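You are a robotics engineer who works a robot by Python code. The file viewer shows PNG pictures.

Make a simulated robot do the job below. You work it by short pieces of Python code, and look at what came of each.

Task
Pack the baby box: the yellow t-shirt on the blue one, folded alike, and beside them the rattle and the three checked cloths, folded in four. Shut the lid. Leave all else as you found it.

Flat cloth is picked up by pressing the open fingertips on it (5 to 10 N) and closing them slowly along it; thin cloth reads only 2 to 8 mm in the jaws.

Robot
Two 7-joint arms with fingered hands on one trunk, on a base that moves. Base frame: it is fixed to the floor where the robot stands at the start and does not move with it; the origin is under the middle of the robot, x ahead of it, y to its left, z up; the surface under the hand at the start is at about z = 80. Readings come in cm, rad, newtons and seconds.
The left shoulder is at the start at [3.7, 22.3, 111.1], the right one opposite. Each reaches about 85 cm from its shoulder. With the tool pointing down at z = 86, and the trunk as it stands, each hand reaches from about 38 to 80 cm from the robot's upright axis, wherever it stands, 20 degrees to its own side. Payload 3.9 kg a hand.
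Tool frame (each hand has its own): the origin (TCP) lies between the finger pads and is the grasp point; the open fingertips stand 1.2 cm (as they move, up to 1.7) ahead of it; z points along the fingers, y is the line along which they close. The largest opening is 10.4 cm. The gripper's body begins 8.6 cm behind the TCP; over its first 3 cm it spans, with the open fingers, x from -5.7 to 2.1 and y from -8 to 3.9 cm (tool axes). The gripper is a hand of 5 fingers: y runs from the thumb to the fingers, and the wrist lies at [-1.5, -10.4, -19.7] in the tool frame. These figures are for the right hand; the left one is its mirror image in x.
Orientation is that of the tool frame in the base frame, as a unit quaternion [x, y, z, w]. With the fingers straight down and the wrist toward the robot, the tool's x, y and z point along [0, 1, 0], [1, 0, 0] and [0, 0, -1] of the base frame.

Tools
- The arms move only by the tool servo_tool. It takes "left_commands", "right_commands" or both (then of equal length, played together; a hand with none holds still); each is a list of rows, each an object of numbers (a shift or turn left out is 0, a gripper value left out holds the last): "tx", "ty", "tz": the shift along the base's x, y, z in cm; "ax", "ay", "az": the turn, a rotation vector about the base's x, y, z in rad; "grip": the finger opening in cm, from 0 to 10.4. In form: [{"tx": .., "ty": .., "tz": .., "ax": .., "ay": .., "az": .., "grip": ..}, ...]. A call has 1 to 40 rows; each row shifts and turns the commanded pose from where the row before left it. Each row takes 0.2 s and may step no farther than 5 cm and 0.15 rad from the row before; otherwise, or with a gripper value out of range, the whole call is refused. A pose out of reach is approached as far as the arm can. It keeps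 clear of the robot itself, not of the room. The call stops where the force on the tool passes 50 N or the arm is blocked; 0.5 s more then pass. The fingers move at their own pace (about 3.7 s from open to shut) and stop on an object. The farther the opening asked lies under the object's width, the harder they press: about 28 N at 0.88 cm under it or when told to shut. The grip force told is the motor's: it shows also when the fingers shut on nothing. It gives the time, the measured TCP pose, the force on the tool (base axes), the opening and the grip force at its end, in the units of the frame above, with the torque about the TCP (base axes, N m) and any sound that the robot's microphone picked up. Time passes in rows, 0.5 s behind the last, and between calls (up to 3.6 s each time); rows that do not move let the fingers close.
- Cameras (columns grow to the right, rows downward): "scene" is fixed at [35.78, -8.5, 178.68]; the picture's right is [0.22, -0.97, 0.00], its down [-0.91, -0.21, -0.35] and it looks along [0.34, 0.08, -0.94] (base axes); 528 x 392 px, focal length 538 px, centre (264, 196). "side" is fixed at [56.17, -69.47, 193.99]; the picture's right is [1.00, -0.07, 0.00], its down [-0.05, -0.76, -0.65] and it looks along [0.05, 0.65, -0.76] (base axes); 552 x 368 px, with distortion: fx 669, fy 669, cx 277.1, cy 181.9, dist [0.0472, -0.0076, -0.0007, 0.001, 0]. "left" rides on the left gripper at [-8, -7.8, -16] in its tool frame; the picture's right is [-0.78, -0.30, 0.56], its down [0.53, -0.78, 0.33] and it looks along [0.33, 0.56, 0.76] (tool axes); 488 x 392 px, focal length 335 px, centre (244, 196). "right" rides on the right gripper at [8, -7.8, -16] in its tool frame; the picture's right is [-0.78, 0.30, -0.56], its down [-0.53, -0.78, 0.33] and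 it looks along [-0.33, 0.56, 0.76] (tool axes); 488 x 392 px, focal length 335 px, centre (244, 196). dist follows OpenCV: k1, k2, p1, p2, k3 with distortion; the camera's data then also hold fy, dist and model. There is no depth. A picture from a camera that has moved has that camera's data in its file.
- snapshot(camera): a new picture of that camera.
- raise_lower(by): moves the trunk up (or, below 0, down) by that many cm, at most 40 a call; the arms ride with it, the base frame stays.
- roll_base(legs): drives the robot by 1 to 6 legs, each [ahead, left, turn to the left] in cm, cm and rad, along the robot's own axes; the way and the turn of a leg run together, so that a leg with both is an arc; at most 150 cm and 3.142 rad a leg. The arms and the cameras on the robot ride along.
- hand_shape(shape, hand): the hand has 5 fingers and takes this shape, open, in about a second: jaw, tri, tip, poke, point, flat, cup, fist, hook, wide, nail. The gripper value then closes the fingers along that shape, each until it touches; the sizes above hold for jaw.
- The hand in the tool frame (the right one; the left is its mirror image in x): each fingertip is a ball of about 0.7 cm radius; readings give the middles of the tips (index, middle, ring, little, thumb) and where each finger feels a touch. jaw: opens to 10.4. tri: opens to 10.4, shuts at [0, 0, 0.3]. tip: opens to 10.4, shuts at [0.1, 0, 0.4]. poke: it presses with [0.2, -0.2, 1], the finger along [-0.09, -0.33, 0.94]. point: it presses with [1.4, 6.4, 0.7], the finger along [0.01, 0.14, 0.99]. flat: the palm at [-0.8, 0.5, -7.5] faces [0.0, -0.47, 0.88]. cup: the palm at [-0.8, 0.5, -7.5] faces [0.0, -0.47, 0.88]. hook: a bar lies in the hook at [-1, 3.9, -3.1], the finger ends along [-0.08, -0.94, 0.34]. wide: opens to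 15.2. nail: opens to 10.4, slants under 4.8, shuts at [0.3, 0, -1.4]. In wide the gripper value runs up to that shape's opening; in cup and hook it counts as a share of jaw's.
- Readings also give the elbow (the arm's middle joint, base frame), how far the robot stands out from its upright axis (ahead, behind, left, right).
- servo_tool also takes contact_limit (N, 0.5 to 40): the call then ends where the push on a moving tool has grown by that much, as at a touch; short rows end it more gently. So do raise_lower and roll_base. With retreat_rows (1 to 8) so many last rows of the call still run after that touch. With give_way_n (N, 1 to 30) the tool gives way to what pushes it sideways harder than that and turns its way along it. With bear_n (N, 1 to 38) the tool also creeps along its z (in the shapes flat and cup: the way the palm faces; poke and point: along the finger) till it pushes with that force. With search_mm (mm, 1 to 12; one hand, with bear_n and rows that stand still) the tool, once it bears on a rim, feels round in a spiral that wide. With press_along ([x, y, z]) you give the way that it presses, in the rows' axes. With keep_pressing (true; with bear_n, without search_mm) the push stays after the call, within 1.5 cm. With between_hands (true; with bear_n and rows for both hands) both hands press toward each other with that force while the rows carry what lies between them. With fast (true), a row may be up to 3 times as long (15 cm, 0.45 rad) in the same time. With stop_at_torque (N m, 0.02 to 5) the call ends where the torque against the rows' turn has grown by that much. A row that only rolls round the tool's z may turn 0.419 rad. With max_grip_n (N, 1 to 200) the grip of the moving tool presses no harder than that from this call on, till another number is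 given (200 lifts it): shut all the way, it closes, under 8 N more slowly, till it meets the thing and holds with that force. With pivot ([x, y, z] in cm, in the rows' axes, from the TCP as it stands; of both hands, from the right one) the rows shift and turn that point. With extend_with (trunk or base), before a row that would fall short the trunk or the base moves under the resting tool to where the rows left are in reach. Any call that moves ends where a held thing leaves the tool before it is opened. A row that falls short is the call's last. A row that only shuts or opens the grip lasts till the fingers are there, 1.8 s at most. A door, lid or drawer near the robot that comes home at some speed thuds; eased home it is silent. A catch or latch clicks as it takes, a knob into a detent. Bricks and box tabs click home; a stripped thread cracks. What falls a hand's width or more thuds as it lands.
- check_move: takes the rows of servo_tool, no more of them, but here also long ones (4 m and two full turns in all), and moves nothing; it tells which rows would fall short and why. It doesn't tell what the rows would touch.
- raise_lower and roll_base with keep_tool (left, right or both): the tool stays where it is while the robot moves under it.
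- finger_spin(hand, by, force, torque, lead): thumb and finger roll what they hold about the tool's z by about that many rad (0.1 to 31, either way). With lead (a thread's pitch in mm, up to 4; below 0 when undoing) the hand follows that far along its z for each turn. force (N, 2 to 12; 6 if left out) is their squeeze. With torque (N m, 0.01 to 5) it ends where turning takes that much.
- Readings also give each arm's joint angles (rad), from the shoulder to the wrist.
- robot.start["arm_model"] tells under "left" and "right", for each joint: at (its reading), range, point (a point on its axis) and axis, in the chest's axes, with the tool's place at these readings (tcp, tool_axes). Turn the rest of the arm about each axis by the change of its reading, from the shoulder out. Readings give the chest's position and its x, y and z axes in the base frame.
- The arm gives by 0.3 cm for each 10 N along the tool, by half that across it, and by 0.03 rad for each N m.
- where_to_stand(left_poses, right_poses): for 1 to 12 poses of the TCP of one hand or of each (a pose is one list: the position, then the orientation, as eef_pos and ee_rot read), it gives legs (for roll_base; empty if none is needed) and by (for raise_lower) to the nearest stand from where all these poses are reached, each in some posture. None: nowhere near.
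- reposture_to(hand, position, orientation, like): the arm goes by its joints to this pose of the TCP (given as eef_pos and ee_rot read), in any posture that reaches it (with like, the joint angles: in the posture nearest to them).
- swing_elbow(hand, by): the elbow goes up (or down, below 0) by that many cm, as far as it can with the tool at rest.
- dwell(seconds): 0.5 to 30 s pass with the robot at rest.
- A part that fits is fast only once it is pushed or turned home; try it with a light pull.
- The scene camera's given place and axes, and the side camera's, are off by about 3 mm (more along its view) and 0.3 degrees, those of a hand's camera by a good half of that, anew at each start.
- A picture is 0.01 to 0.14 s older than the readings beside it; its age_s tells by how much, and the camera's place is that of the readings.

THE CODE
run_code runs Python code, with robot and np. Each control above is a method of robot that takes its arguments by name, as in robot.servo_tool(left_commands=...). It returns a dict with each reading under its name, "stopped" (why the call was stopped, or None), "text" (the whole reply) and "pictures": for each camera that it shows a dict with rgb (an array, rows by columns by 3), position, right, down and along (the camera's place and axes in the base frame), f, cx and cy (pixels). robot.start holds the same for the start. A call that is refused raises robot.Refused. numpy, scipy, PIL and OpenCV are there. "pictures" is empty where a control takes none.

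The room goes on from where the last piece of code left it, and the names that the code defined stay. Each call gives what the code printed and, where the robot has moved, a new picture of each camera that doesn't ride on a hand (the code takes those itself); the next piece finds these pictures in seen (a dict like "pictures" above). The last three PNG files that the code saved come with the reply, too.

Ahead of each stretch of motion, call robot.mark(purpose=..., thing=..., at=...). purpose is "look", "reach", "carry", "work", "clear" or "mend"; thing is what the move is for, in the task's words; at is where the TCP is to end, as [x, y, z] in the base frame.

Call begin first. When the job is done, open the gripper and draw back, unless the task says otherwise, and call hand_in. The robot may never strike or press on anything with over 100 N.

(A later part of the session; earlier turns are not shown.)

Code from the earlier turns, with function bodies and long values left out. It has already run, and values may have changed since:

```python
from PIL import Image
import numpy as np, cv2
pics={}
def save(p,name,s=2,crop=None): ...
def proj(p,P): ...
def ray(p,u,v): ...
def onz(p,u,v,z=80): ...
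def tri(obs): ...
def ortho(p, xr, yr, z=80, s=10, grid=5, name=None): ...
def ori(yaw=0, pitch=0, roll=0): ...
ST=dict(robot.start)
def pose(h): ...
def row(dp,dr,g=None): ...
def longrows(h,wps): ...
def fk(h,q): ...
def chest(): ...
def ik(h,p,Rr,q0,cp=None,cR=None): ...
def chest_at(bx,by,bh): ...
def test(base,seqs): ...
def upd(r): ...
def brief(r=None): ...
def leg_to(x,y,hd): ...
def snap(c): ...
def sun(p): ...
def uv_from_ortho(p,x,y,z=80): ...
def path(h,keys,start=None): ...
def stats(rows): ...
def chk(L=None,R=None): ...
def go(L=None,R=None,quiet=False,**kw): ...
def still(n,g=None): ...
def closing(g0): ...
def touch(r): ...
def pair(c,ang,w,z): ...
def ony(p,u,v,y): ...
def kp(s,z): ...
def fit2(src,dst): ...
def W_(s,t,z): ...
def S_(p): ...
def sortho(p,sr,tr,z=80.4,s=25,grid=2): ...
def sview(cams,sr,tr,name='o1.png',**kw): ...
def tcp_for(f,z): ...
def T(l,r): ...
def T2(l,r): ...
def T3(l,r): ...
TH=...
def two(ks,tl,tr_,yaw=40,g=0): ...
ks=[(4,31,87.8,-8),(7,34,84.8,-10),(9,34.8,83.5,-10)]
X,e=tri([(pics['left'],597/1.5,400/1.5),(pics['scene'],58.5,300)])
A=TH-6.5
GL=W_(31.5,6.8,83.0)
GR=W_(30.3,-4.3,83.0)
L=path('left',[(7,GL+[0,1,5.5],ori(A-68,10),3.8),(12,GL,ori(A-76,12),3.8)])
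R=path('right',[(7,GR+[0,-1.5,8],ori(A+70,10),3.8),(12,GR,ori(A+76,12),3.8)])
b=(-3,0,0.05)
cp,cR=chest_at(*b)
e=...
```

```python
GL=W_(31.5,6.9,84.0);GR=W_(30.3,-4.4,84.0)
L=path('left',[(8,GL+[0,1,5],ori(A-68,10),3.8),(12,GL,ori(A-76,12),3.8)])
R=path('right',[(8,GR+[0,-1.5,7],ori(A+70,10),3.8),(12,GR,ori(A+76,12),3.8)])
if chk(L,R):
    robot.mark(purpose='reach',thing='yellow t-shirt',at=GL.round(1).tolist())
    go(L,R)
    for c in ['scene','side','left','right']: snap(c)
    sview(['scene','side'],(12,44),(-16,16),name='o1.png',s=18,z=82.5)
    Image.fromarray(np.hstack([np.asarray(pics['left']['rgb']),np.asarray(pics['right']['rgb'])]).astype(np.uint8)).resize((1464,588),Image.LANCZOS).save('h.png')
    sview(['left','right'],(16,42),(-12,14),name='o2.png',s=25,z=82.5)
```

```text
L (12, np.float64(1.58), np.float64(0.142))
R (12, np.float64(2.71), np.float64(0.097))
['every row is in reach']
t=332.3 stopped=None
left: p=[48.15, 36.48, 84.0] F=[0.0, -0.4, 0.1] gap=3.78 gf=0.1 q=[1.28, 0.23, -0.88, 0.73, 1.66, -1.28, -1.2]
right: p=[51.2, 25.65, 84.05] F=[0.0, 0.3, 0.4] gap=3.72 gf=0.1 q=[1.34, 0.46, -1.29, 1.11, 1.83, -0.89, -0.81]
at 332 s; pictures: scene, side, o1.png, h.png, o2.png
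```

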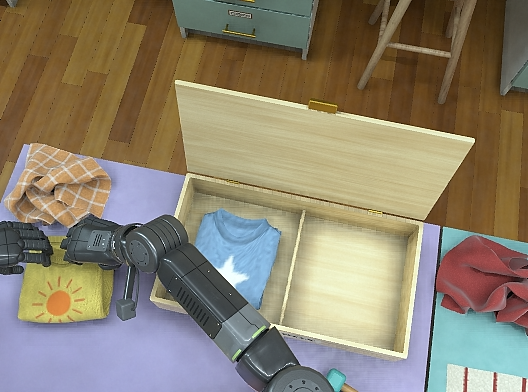

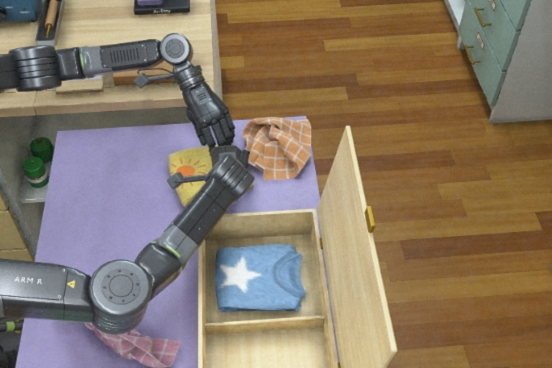

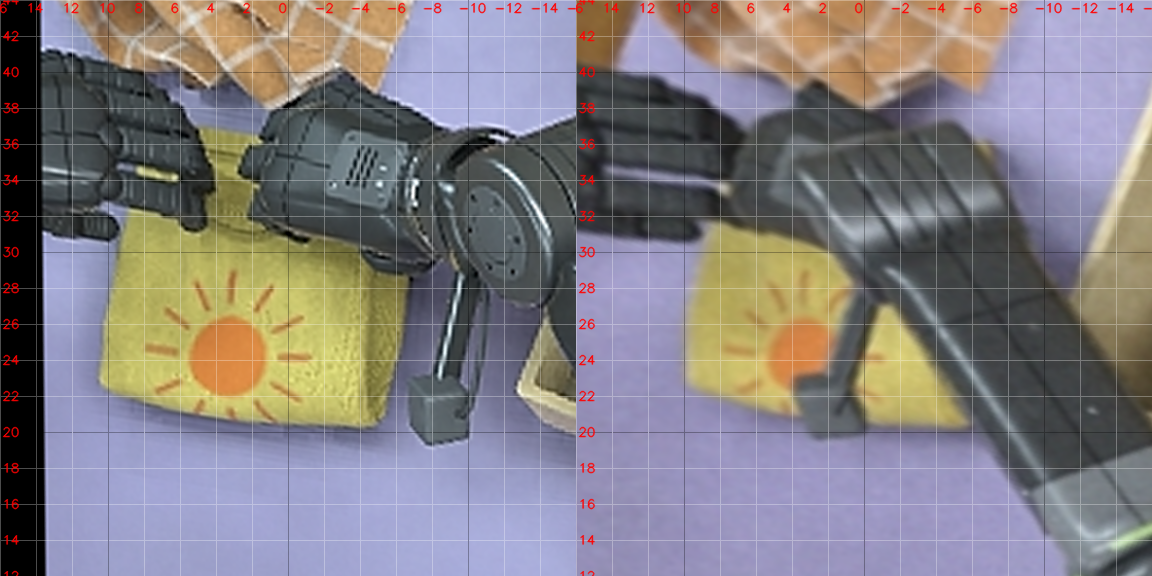

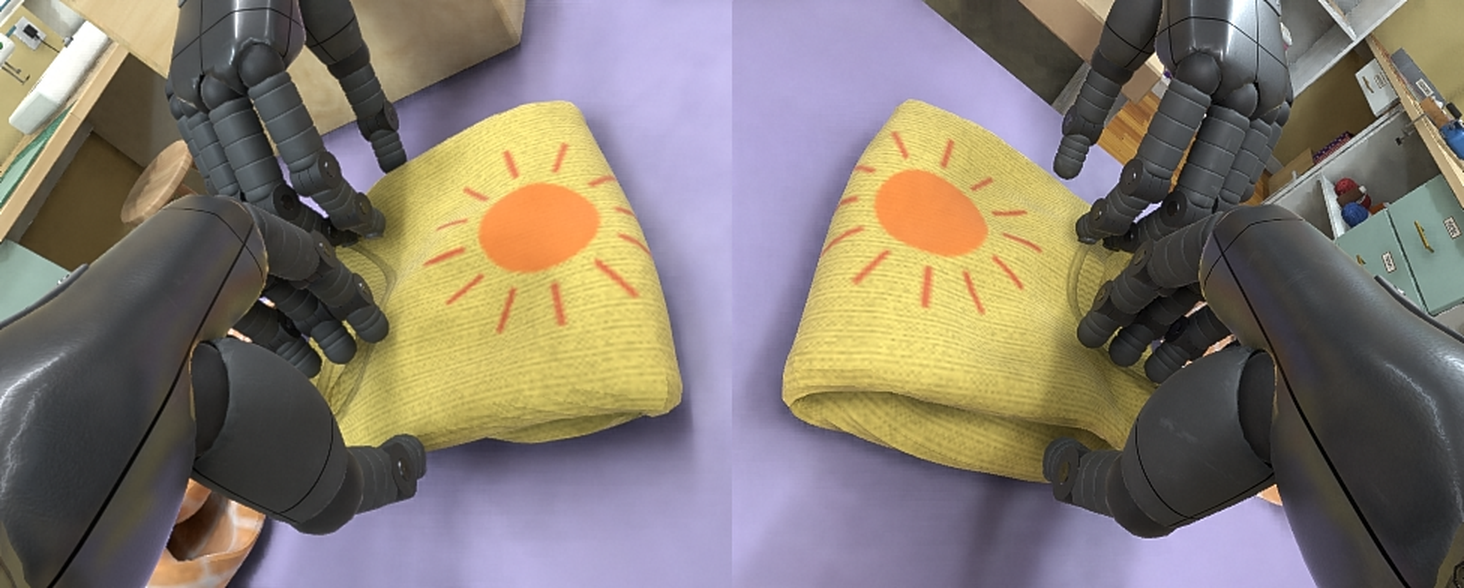

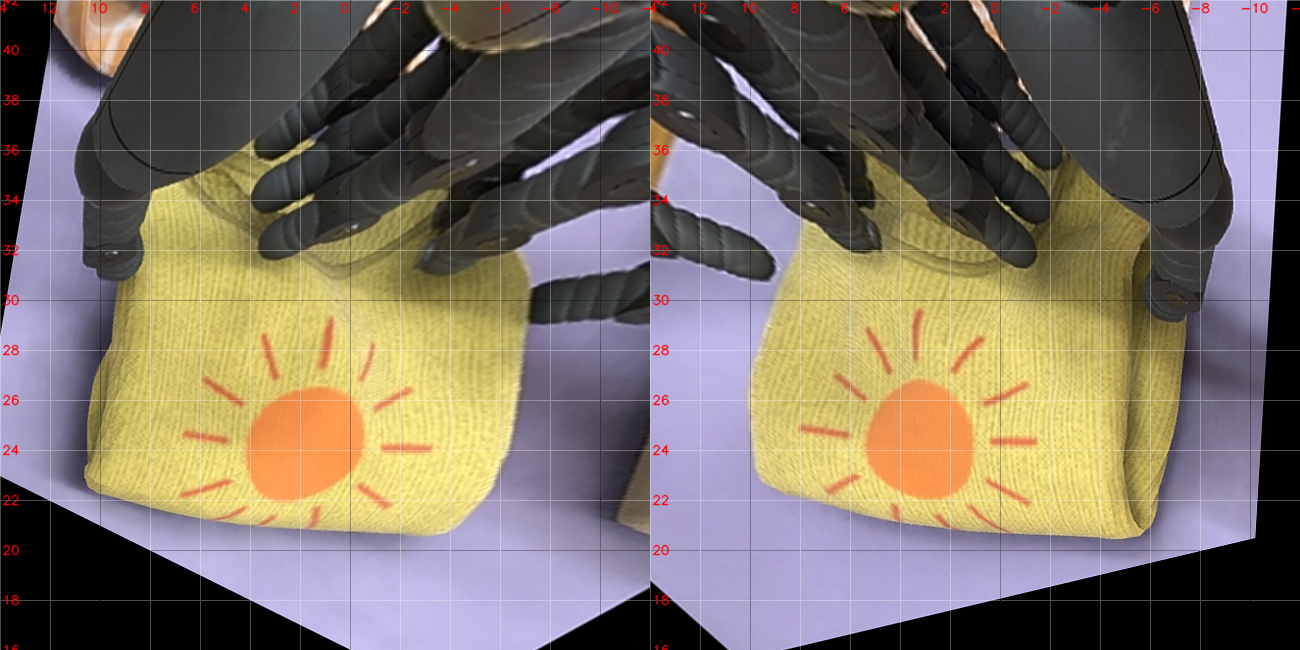

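```python
GL=W_(30.8,7.0,82.3);GR=W_(29.7,-4.8,82.3)
L=path('left',[(3,GL,ori(A-76,12),3.8)]);R=path('right',[(3,GR,ori(A+76,12),3.8)])
robot.mark(purpose='reach',thing='yellow t-shirt',at=GL.round(1).tolist())
go(L,R,contact_limit=8)
go(still(4),still(4),bear_n=7,press_along=[0,0,-1])
print(ST.get('left_touch'),ST.get('right_touch'))
go(closing(3.8),closing(3.8),bear_n=7,press_along=[0,0,-1],max_grip_n=16)
for c in ['scene','side','left','right']: snap(c)
Image.fromarray(np.hstack([np.asarray(pics['left']['rgb']),np.asarray(pics['right']['rgb'])]).astype(np.uint8)).resize((1464,588),Image.LANCZOS).save('h.png')
```

```text
t=333.4 stopped=None
left: p=[47.39, 36.42, 82.36] F=[0.1, -0.4, 0.8] gap=3.81 gf=0.1 q=[1.24, 0.25, -0.88, 0.77, 1.66, -1.26, -1.2]
right: p=[50.84, 24.99, 82.29] F=[-0.4, 0.4, 0.6] gap=3.72 gf=0.0 q=[1.31, 0.48, -1.29, 1.13, 1.82, -0.87, -0.83]
t=334.9 stopped=None
left: p=[47.36, 36.4, 81.82] F=[0.2, 0.2, 4.2] gap=3.85 gf=0.0 q=[1.23, 0.25, -0.88, 0.75, 1.66, -1.25, -1.22]
right: p=[50.92, 24.94, 81.79] F=[-0.6, -0.3, 5.5] gap=3.83 gf=0.1 q=[1.3, 0.47, -1.28, 1.11, 1.82, -0.86, -0.84]
[None, None, None, None, [-0.43, -3.18, 1.17]] [None, None, None, None, [0.42, -2.98, 1.18]]
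t=338.9 stopped=None
left: p=[47.51, 36.18, 81.49] F=[1.5, -4.1, 8.0] gap=1.63 gf=15.5 q=[1.23, 0.23, -0.87, 0.73, 1.66, -1.25, -1.24]
right: p=[50.81, 25.22, 81.54] F=[-0.5, 3.8, 7.5] gap=1.91 gf=16.4 q=[1.28, 0.47, -1.27, 1.1, 1.84, -0.85, -0.87]
at 339 s; pictures: scene, side, h.png
```

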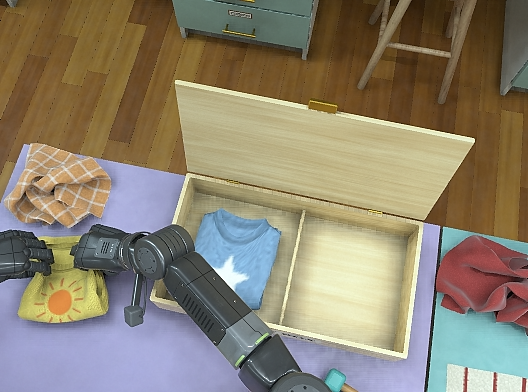

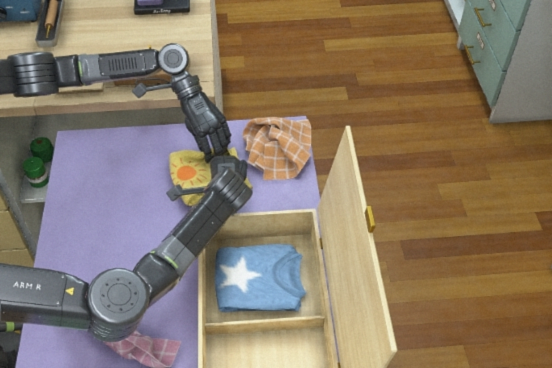

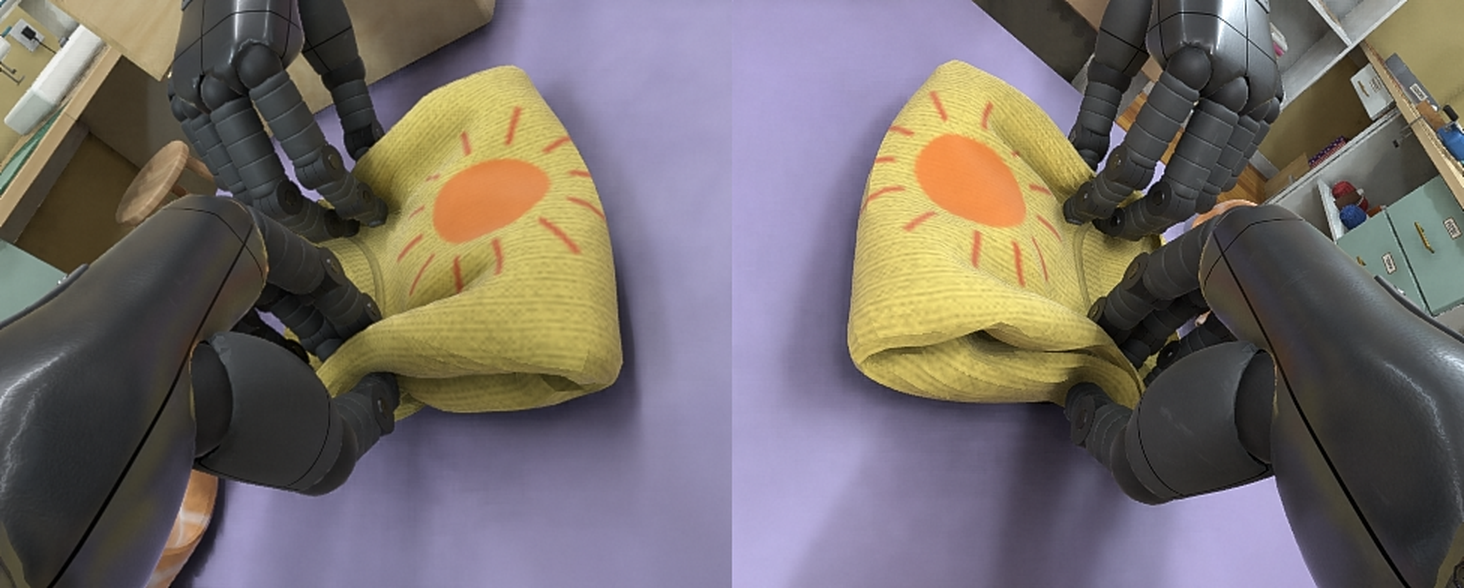

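```python
pl,rl=pose('left');pr,rr=pose('right')
L=path('left',[(3,pl+[0,0,2.5],rl,0),(10,pl+[0,-1,17.5],ori(A-76,6),0)])
R=path('right',[(3,pr+[0,0,2.5],rr,0),(10,pr+[0,-1,17.5],ori(A+76,6),0)])
if chk(L,R):
    robot.mark(purpose='carry',thing='yellow t-shirt',at=[59.5,8,84.8])
    go(L,R)
    for c in ['scene','side','left','right']: snap(c)
    Image.fromarray(np.hstack([np.asarray(pics['left']['rgb']),np.asarray(pics['right']['rgb'])]).astype(np.uint8)).resize((1464,588),Image.LANCZOS).save('h.png')
    save(pics['side'],'side.png',4,(130,40,330,230))
```

```text
L (10, np.float64(2.95), np.float64(0.016))
R (10, np.float64(2.95), np.float64(0.017))
['every row is in reach']
t=341.8 stopped=None
left: p=[47.39, 35.3, 98.61] F=[1.2, -3.6, -0.2] gap=1.12 gf=16.3 q=[1.52, 0.24, -0.92, 0.85, 1.63, -1.47, -0.91]
right: p=[50.75, 23.99, 98.57] F=[-1.4, 3.5, -0.5] gap=1.08 gf=16.4 q=[1.62, 0.47, -1.27, 1.16, 1.8, -1.18, -0.57]
at 343 s; pictures: scene, side, h.png, side.png
```

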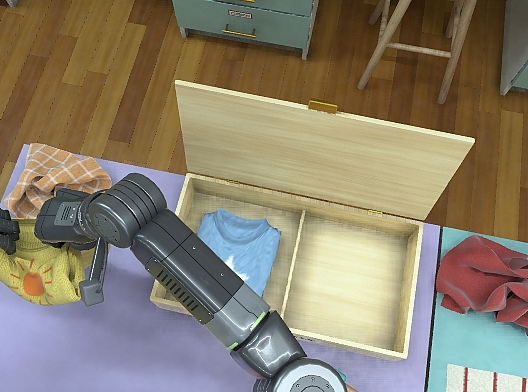

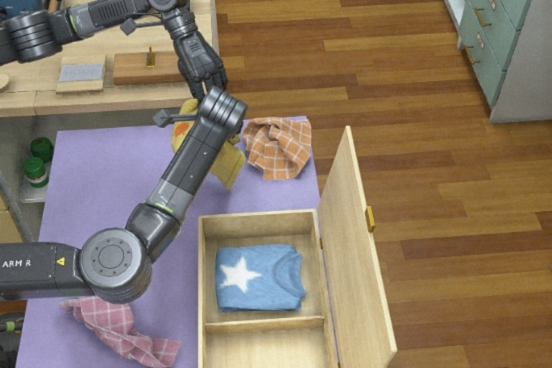

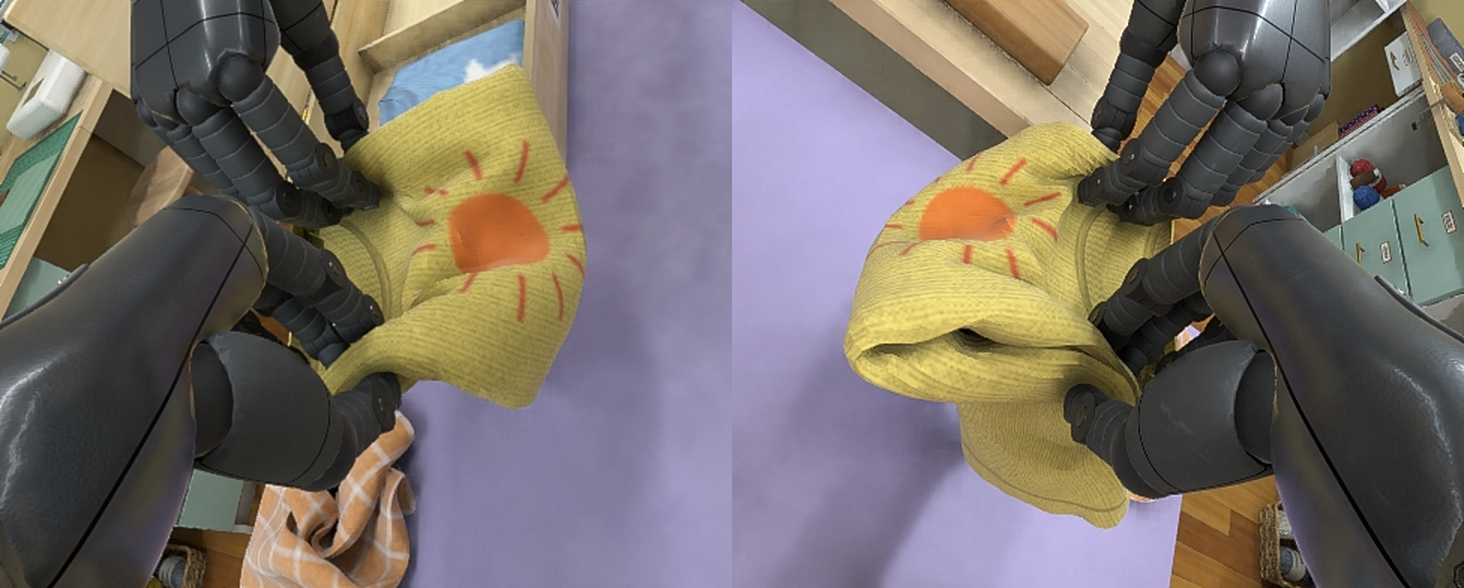

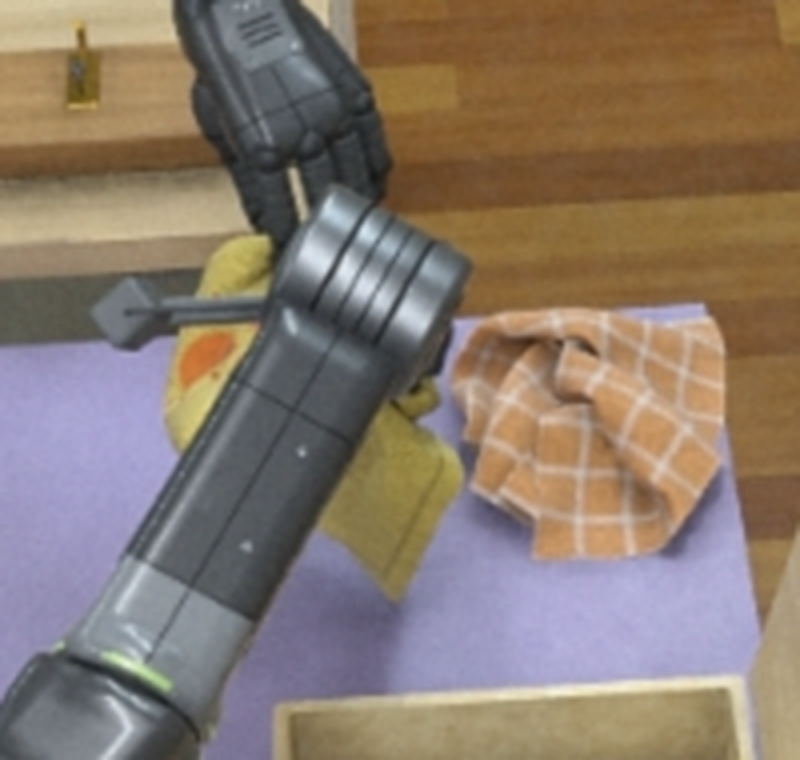

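```python
for a,b in [((258.7,350),(230,190)),((258.7,350),(245,157.5)),((157,300),(230,190)),((157,300),(245,157.5))]:
    X,e=tri([(pics['right'],*a),(pics['side'],*b)]);print(a,b,X.round(1),S_(X).round(1),e)
save(pics['right'],'r.png',4,(50,150,330,390))
save(pics['scene'],'sc.png',6,(0,170,150,330))
save(pics['left'],'l.png',4,(170,20,420,300))
```

```text
(258.7, 350) (230, 190) [54.2 18.8 93.8] [ 30.6 -11.8] [array([-45.6,  29.6]), array([  6.8, -14.9])]
(258.7, 350) (245, 157.5) [55.9 21.2 95.8] [ 33.  -10.2] [array([ 4.2, -2.3]), array([-0.7,  1.3])]
(157, 300) (230, 190) [52.5 25.7 81.2] [31.5 -4.8] [array([-1.1,  0.2]), array([ 0.4, -0.3])]
(157, 300) (245, 157.5) [53.3 24.7 89.6] [31.9 -5.9] [array([43.5, -3.3]), array([-12.8,   9.7])]
at 343 s; pictures: r.png, sc.png, l.png
```

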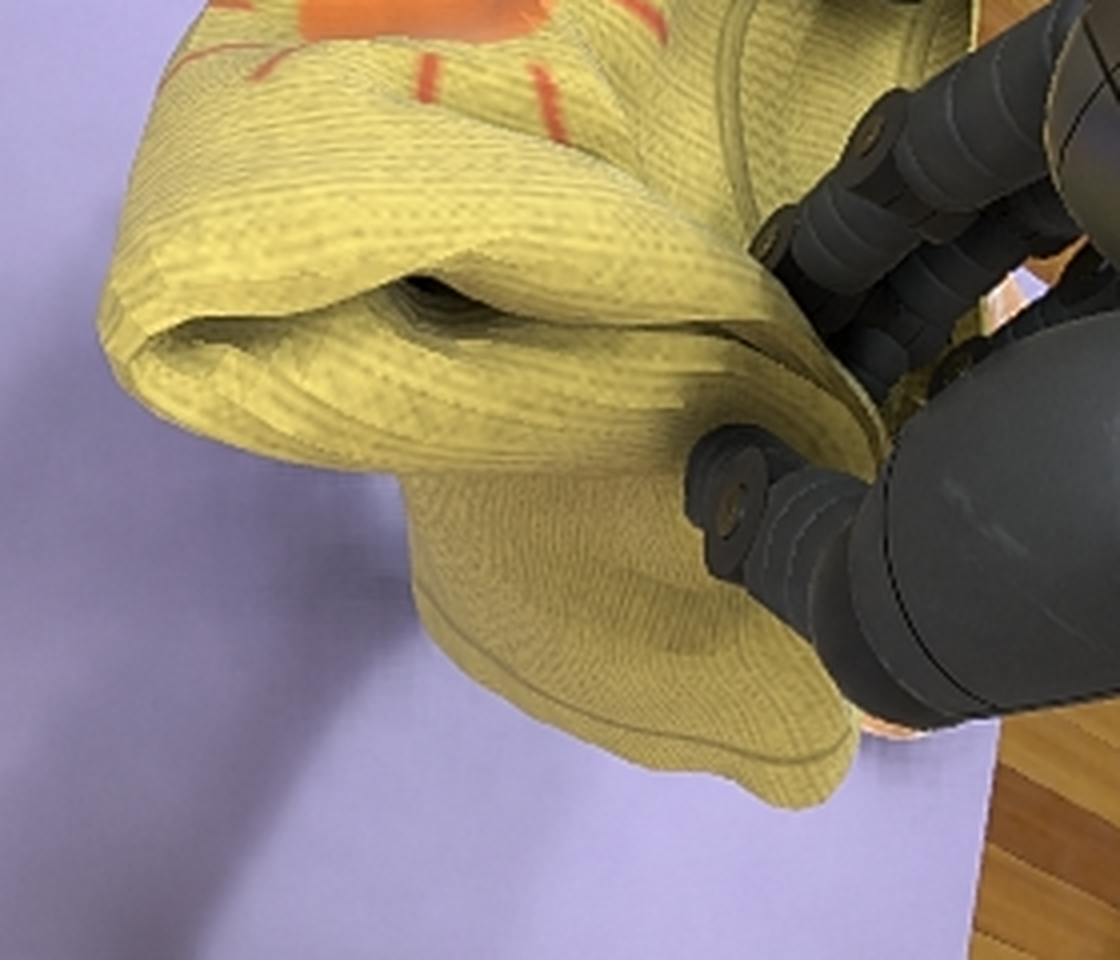

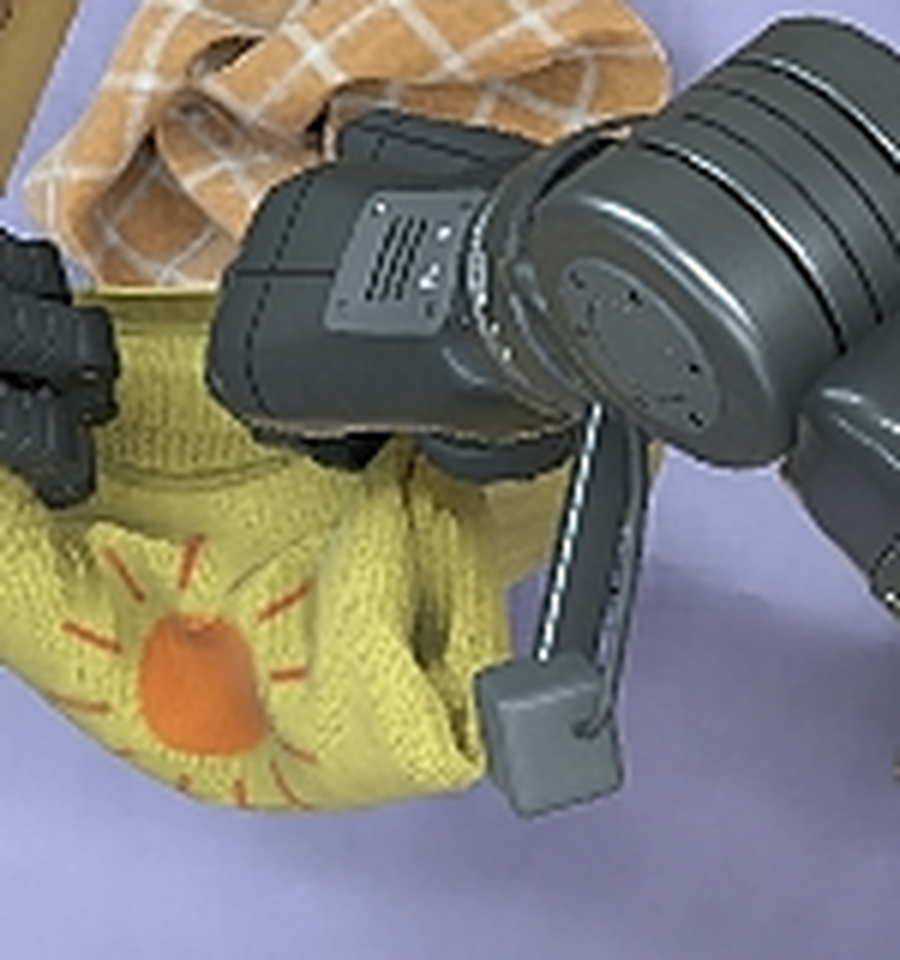

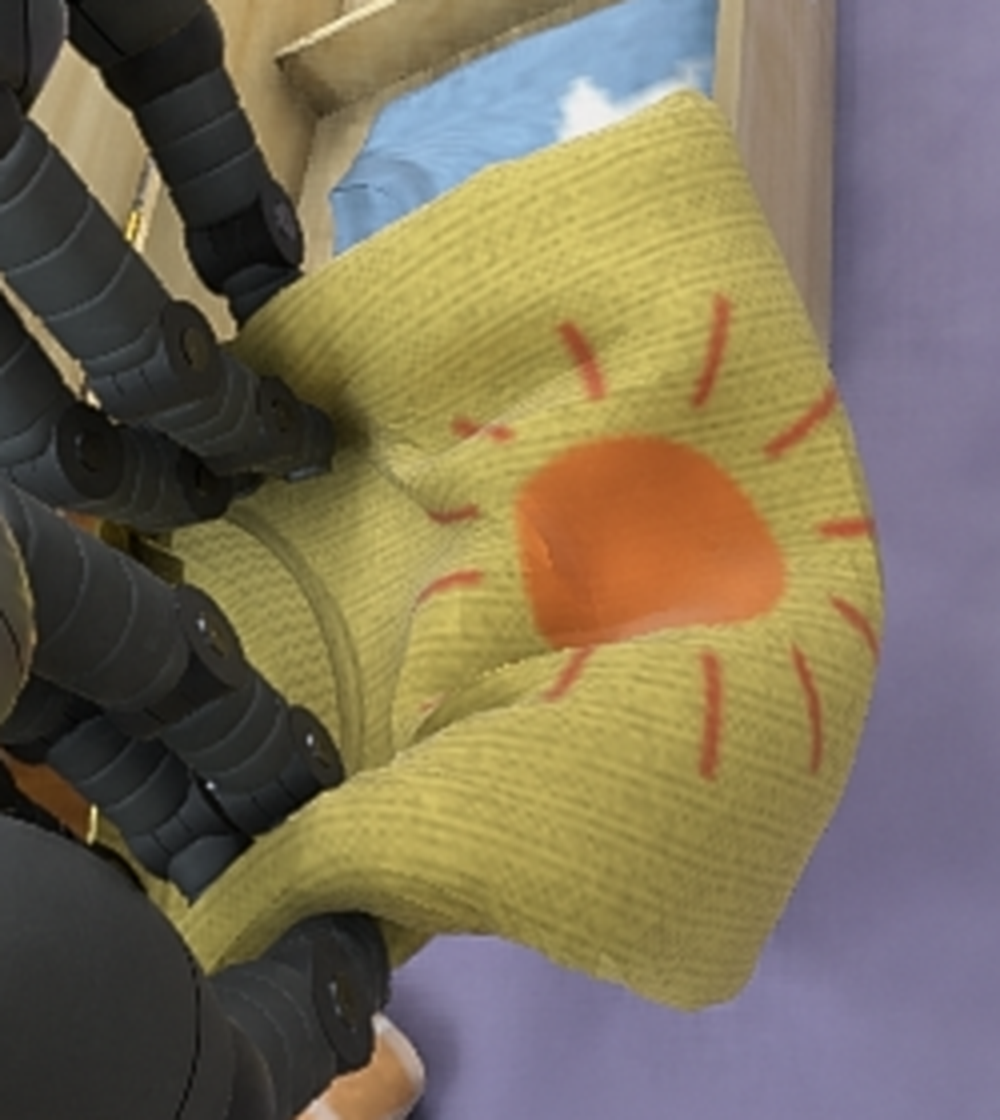

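```python
pl,rl=pose('left');pr,rr=pose('right');d=(pl-pr)*0.985;d[2]=0
ks=[(2,29.4,-4.5,100.5),(8,30.6,13,101),(11,30,11.3,98.6),(17,27.8,4,91.3),(22,27,-2,85.3),(25,27.3,-4.6,82.4)]
L=path('left',[(i,W_(s,t,z)+d+[0,0,0.8 if i>20 else 0],ori(A-76,6 if i<20 else 10),0) for i,s,t,z in ks])
R=path('right',[(i,W_(s,t,z),ori(A+76,6 if i<20 else 10),0) for i,s,t,z in ks])
if chk(L,R):
    robot.mark(purpose='mend',thing='yellow t-shirt (lower half slipped out)',at=W_(27.3,-4.6,82.4).round(1).tolist())
    go(L[:17],R[:17]);print(ST['left_elbow'])
    for c in ['scene','side','left','right']: snap(c)
    Image.fromarray(np.hstack([np.asarray(pics['left']['rgb']),np.asarray(pics['right']['rgb'])]).astype(np.uint8)).resize((1464,588),Image.LANCZOS).save('h.png')
    save(pics['side'],'side.png',4,(110,40,310,230))
```

```text
L (25, np.float64(4.12), np.float64(0.014))
R (25, np.float64(4.1), np.float64(0.014))
['every row is in reach']
t=346.7 stopped=None
left: p=[42.43, 43.73, 91.37] F=[0.7, -3.2, -0.1] gap=1.1 gf=16.5 q=[1.34, 0.46, -0.86, 1.0, 1.66, -1.46, -1.03]
right: p=[45.79, 32.51, 91.29] F=[-1.5, 3.7, 0.2] gap=1.08 gf=16.4 q=[1.56, 0.32, -1.42, 1.19, 1.73, -0.94, -0.44]
[7.9, 52.2, 103.0]
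at 347 s; pictures: scene, side, h.png, side.png
```

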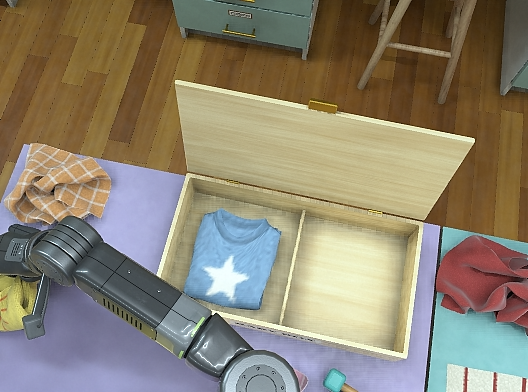

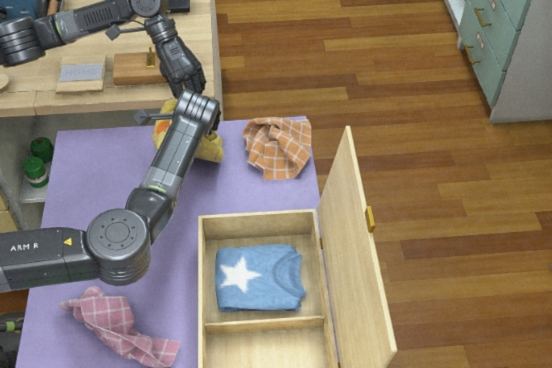

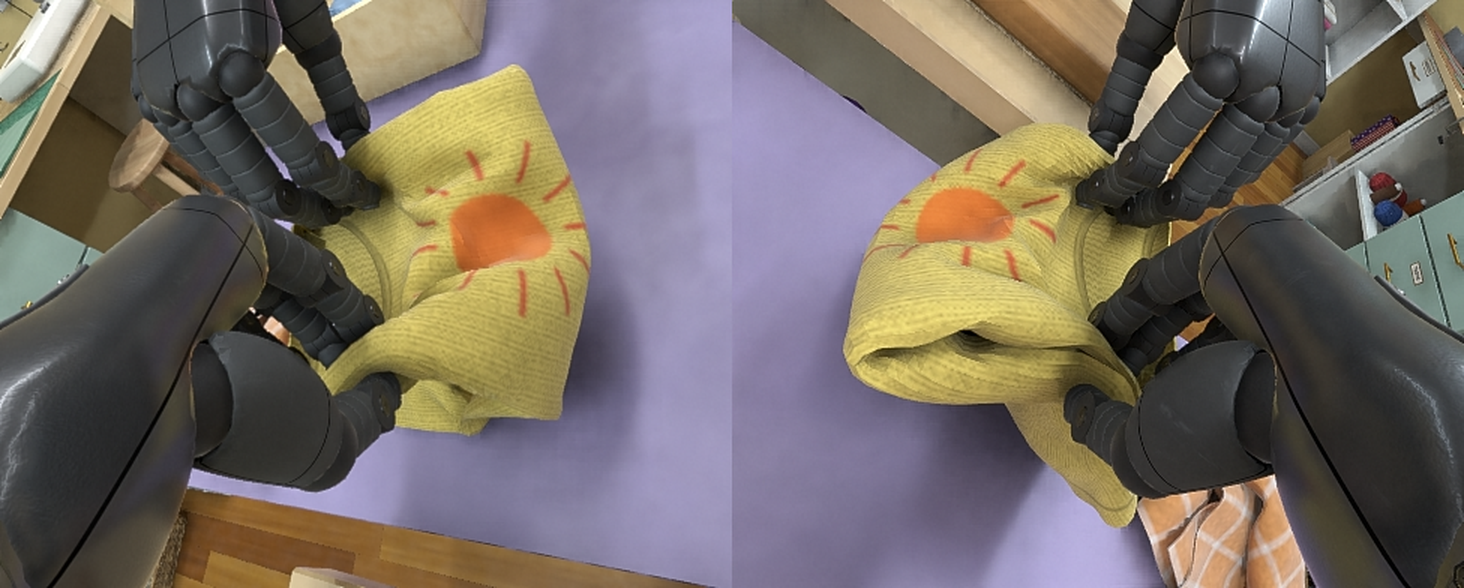

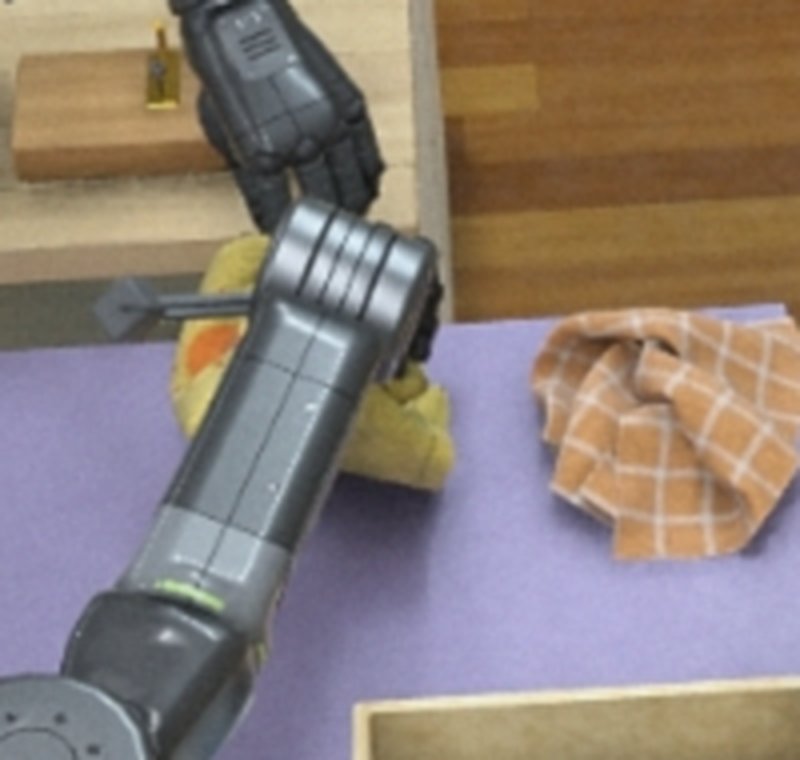

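```python
go(L[17:],R[17:],contact_limit=8)
for c in ['scene','side','left','right']: snap(c)
Image.fromarray(np.hstack([np.asarray(pics['left']['rgb']),np.asarray(pics['right']['rgb'])]).astype(np.uint8)).resize((1464,588),Image.LANCZOS).save('h.png')
sview(['scene','side'],(12,44),(-14,18),name='o1.png',s=18,z=81)
sview(['left','right'],(14,40),(-10,16),name='o2.png',s=25,z=81)
```

```text
t=352.9 stopped=None
left: p=[45.21, 35.58, 83.18] F=[0.6, -3.0, 0.1] gap=1.1 gf=15.8 q=[1.2, 0.33, -0.91, 0.97, 1.62, -1.26, -1.06]
right: p=[48.57, 24.34, 82.45] F=[-1.1, 3.4, 1.1] gap=1.08 gf=15.9 q=[1.34, 0.53, -1.37, 1.26, 1.79, -0.83, -0.7]
at 353 s; pictures: scene, side, h.png, o1.png, o2.png
```

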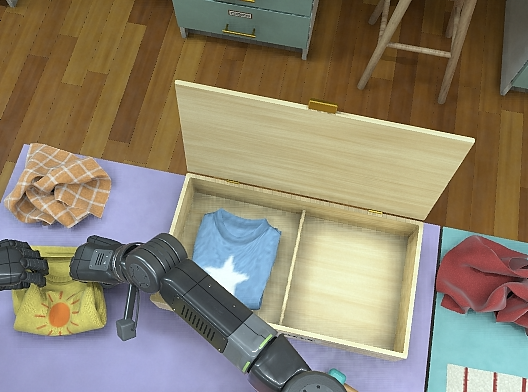

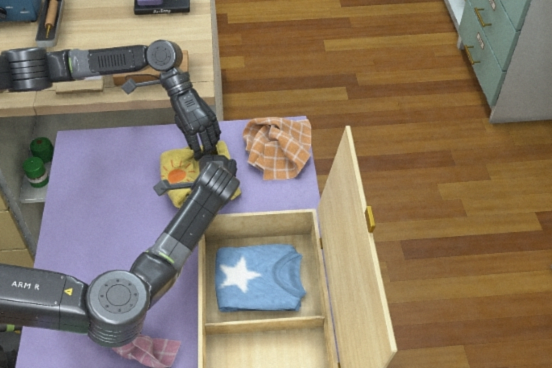

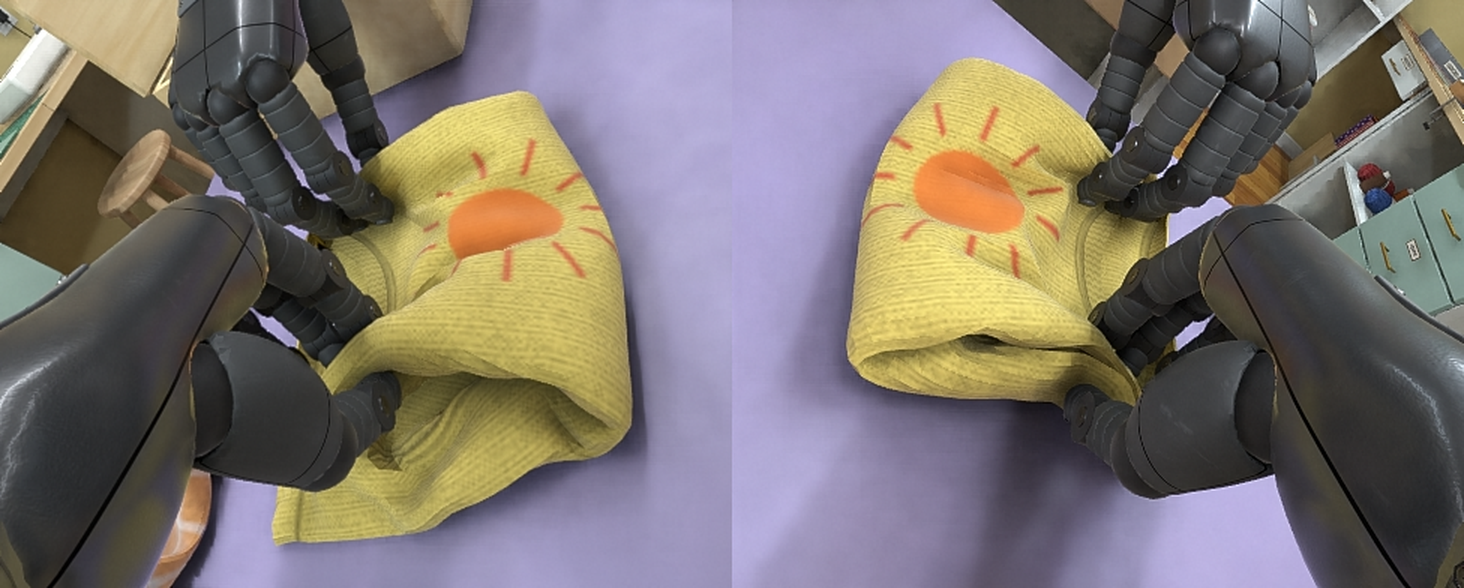

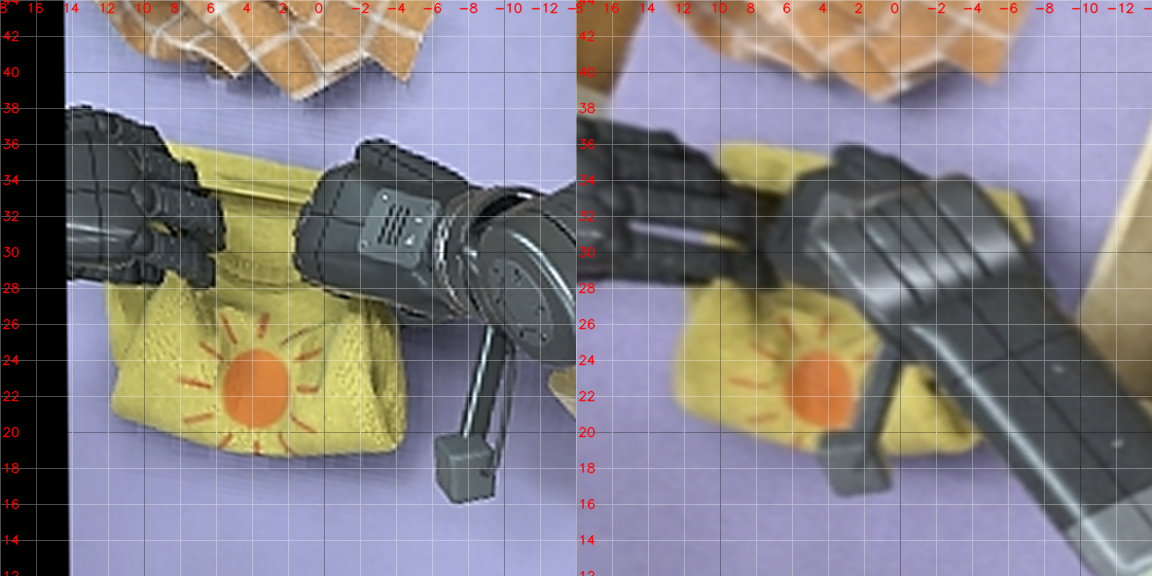

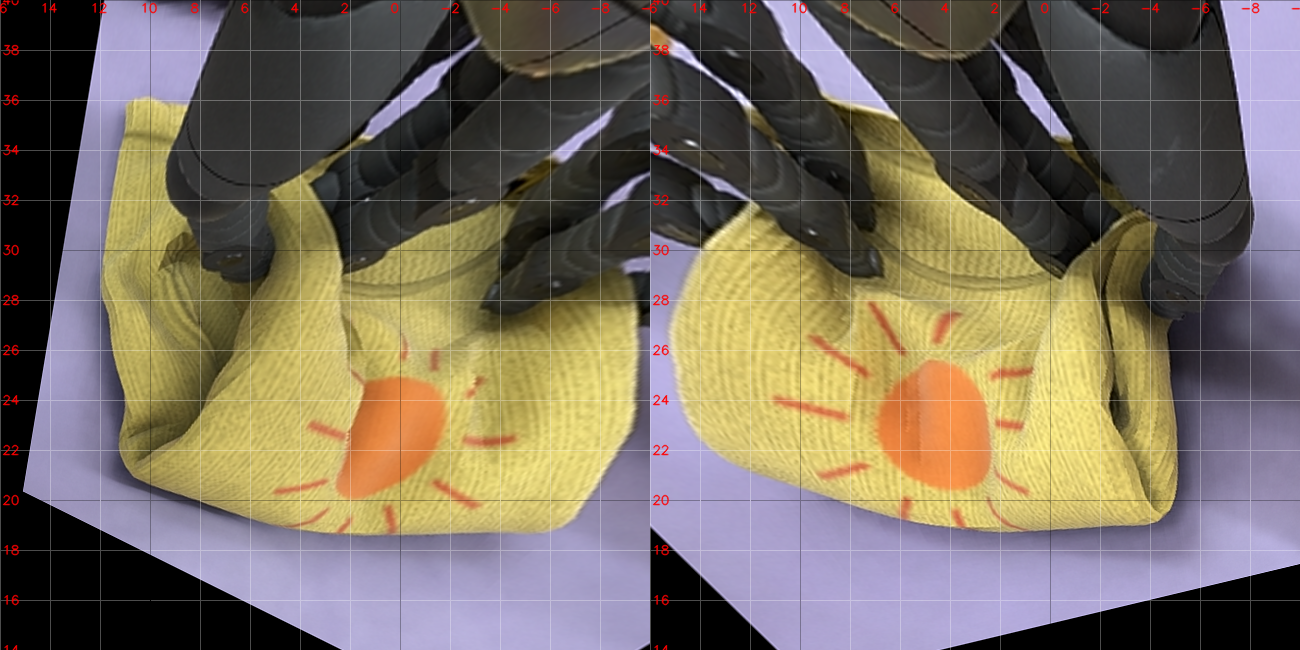

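```python
save(pics['left'],'l.png',5,(170,190,440,380))
save(pics['scene'],'sc.png',7,(0,220,140,350))
```

```text
at 353 s; pictures: l.png, sc.png
```

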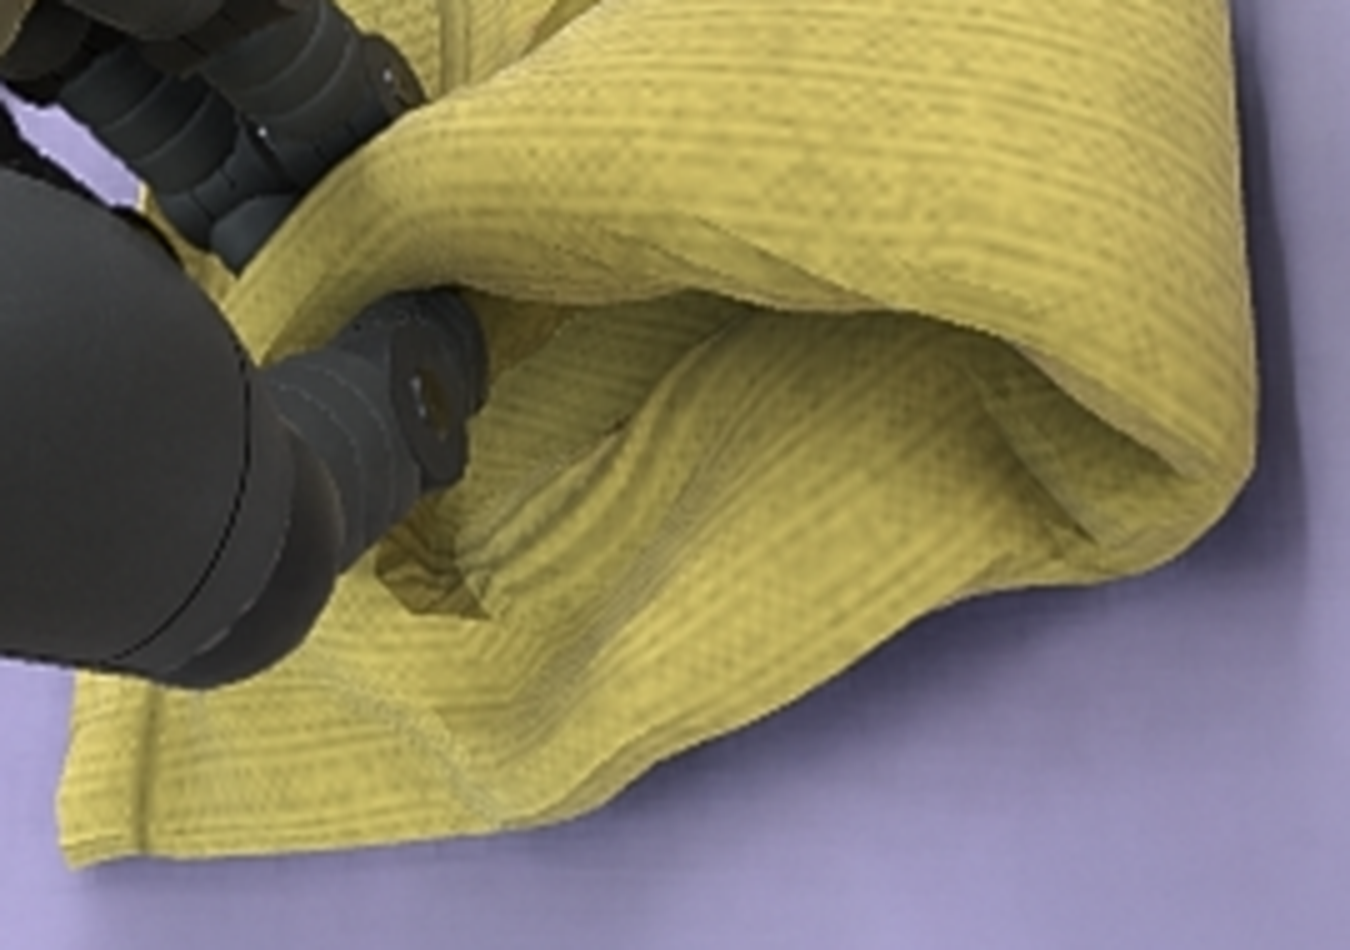

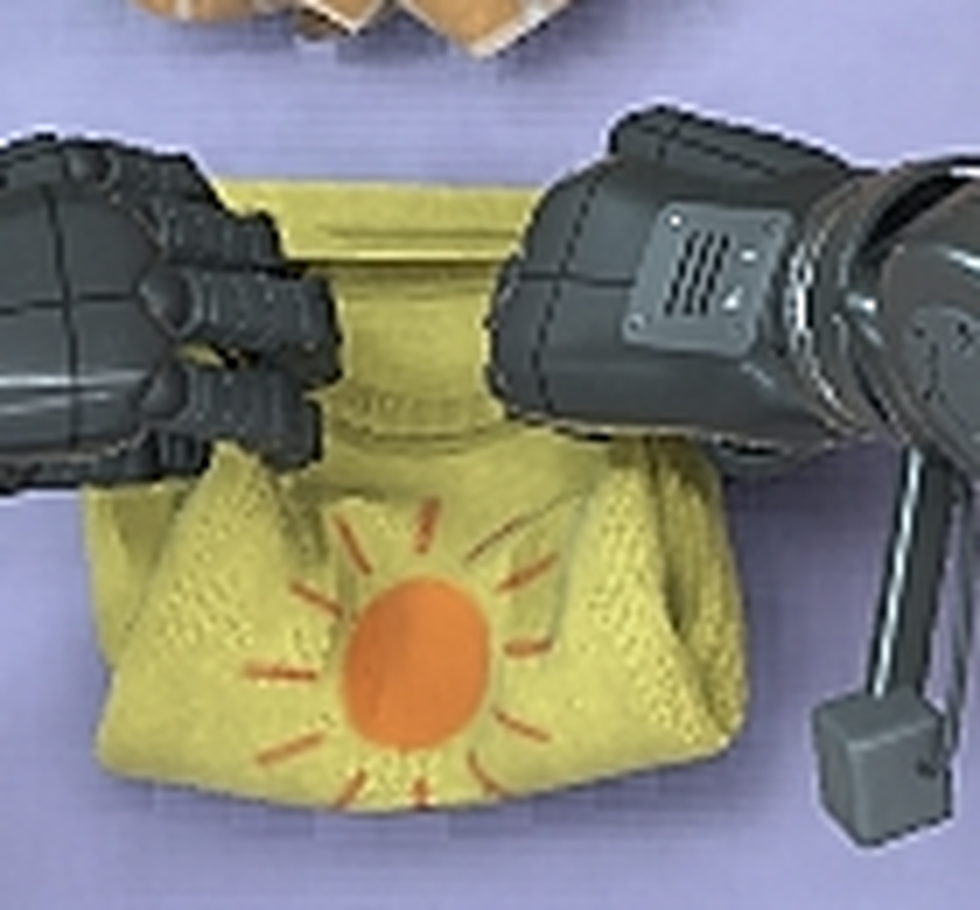

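```python
pl,rl=pose('left');print(S_(pl))
L=path('left',[(3,pl+[0,0,0.3],rl,3.0),(6,W_(29.3,8.4,85),ori(A-76,8),3.0),(10,W_(32.5,10.2,86.5),ori(A-82,6),2.4)])
if chk(L):
    robot.mark(purpose='mend',thing='yellow t-shirt (roll the left flap in)',at=W_(33,10,81.5).round(1).tolist())
    go(L)
    for c in ['scene','side','left','right']: snap(c)
    Image.fromarray(np.hstack([np.asarray(pics['left']['rgb']),np.asarray(pics['right']['rgb'])]).astype(np.uint8)).resize((1464,588),Image.LANCZOS).save('h.png')
    sview(['scene','side'],(12,44),(-14,18),name='o1.png',s=18,z=81.5)
    sview(['left','right'],(14,40),(-10,16),name='o2.png',s=25,z=81.5)
```

```text
[28.45673113  7.13981468]
L (10, np.float64(1.19), np.float64(0.028))
['every row is in reach']
t=356.1 stopped=None
left: p=[47.84, 39.89, 86.49] F=[-0.3, -0.5, 0.0] gap=2.2 gf=0.2 q=[1.43, 0.15, -0.9, 0.45, 1.64, -1.45, -1.39]
right: p=[48.58, 24.24, 82.36] F=[-0.4, 1.1, 1.0] gap=1.08 gf=15.8 q=[1.34, 0.53, -1.37, 1.26, 1.78, -0.83, -0.7]
at 356 s; pictures: scene, side, h.png, o1.png, o2.png
```

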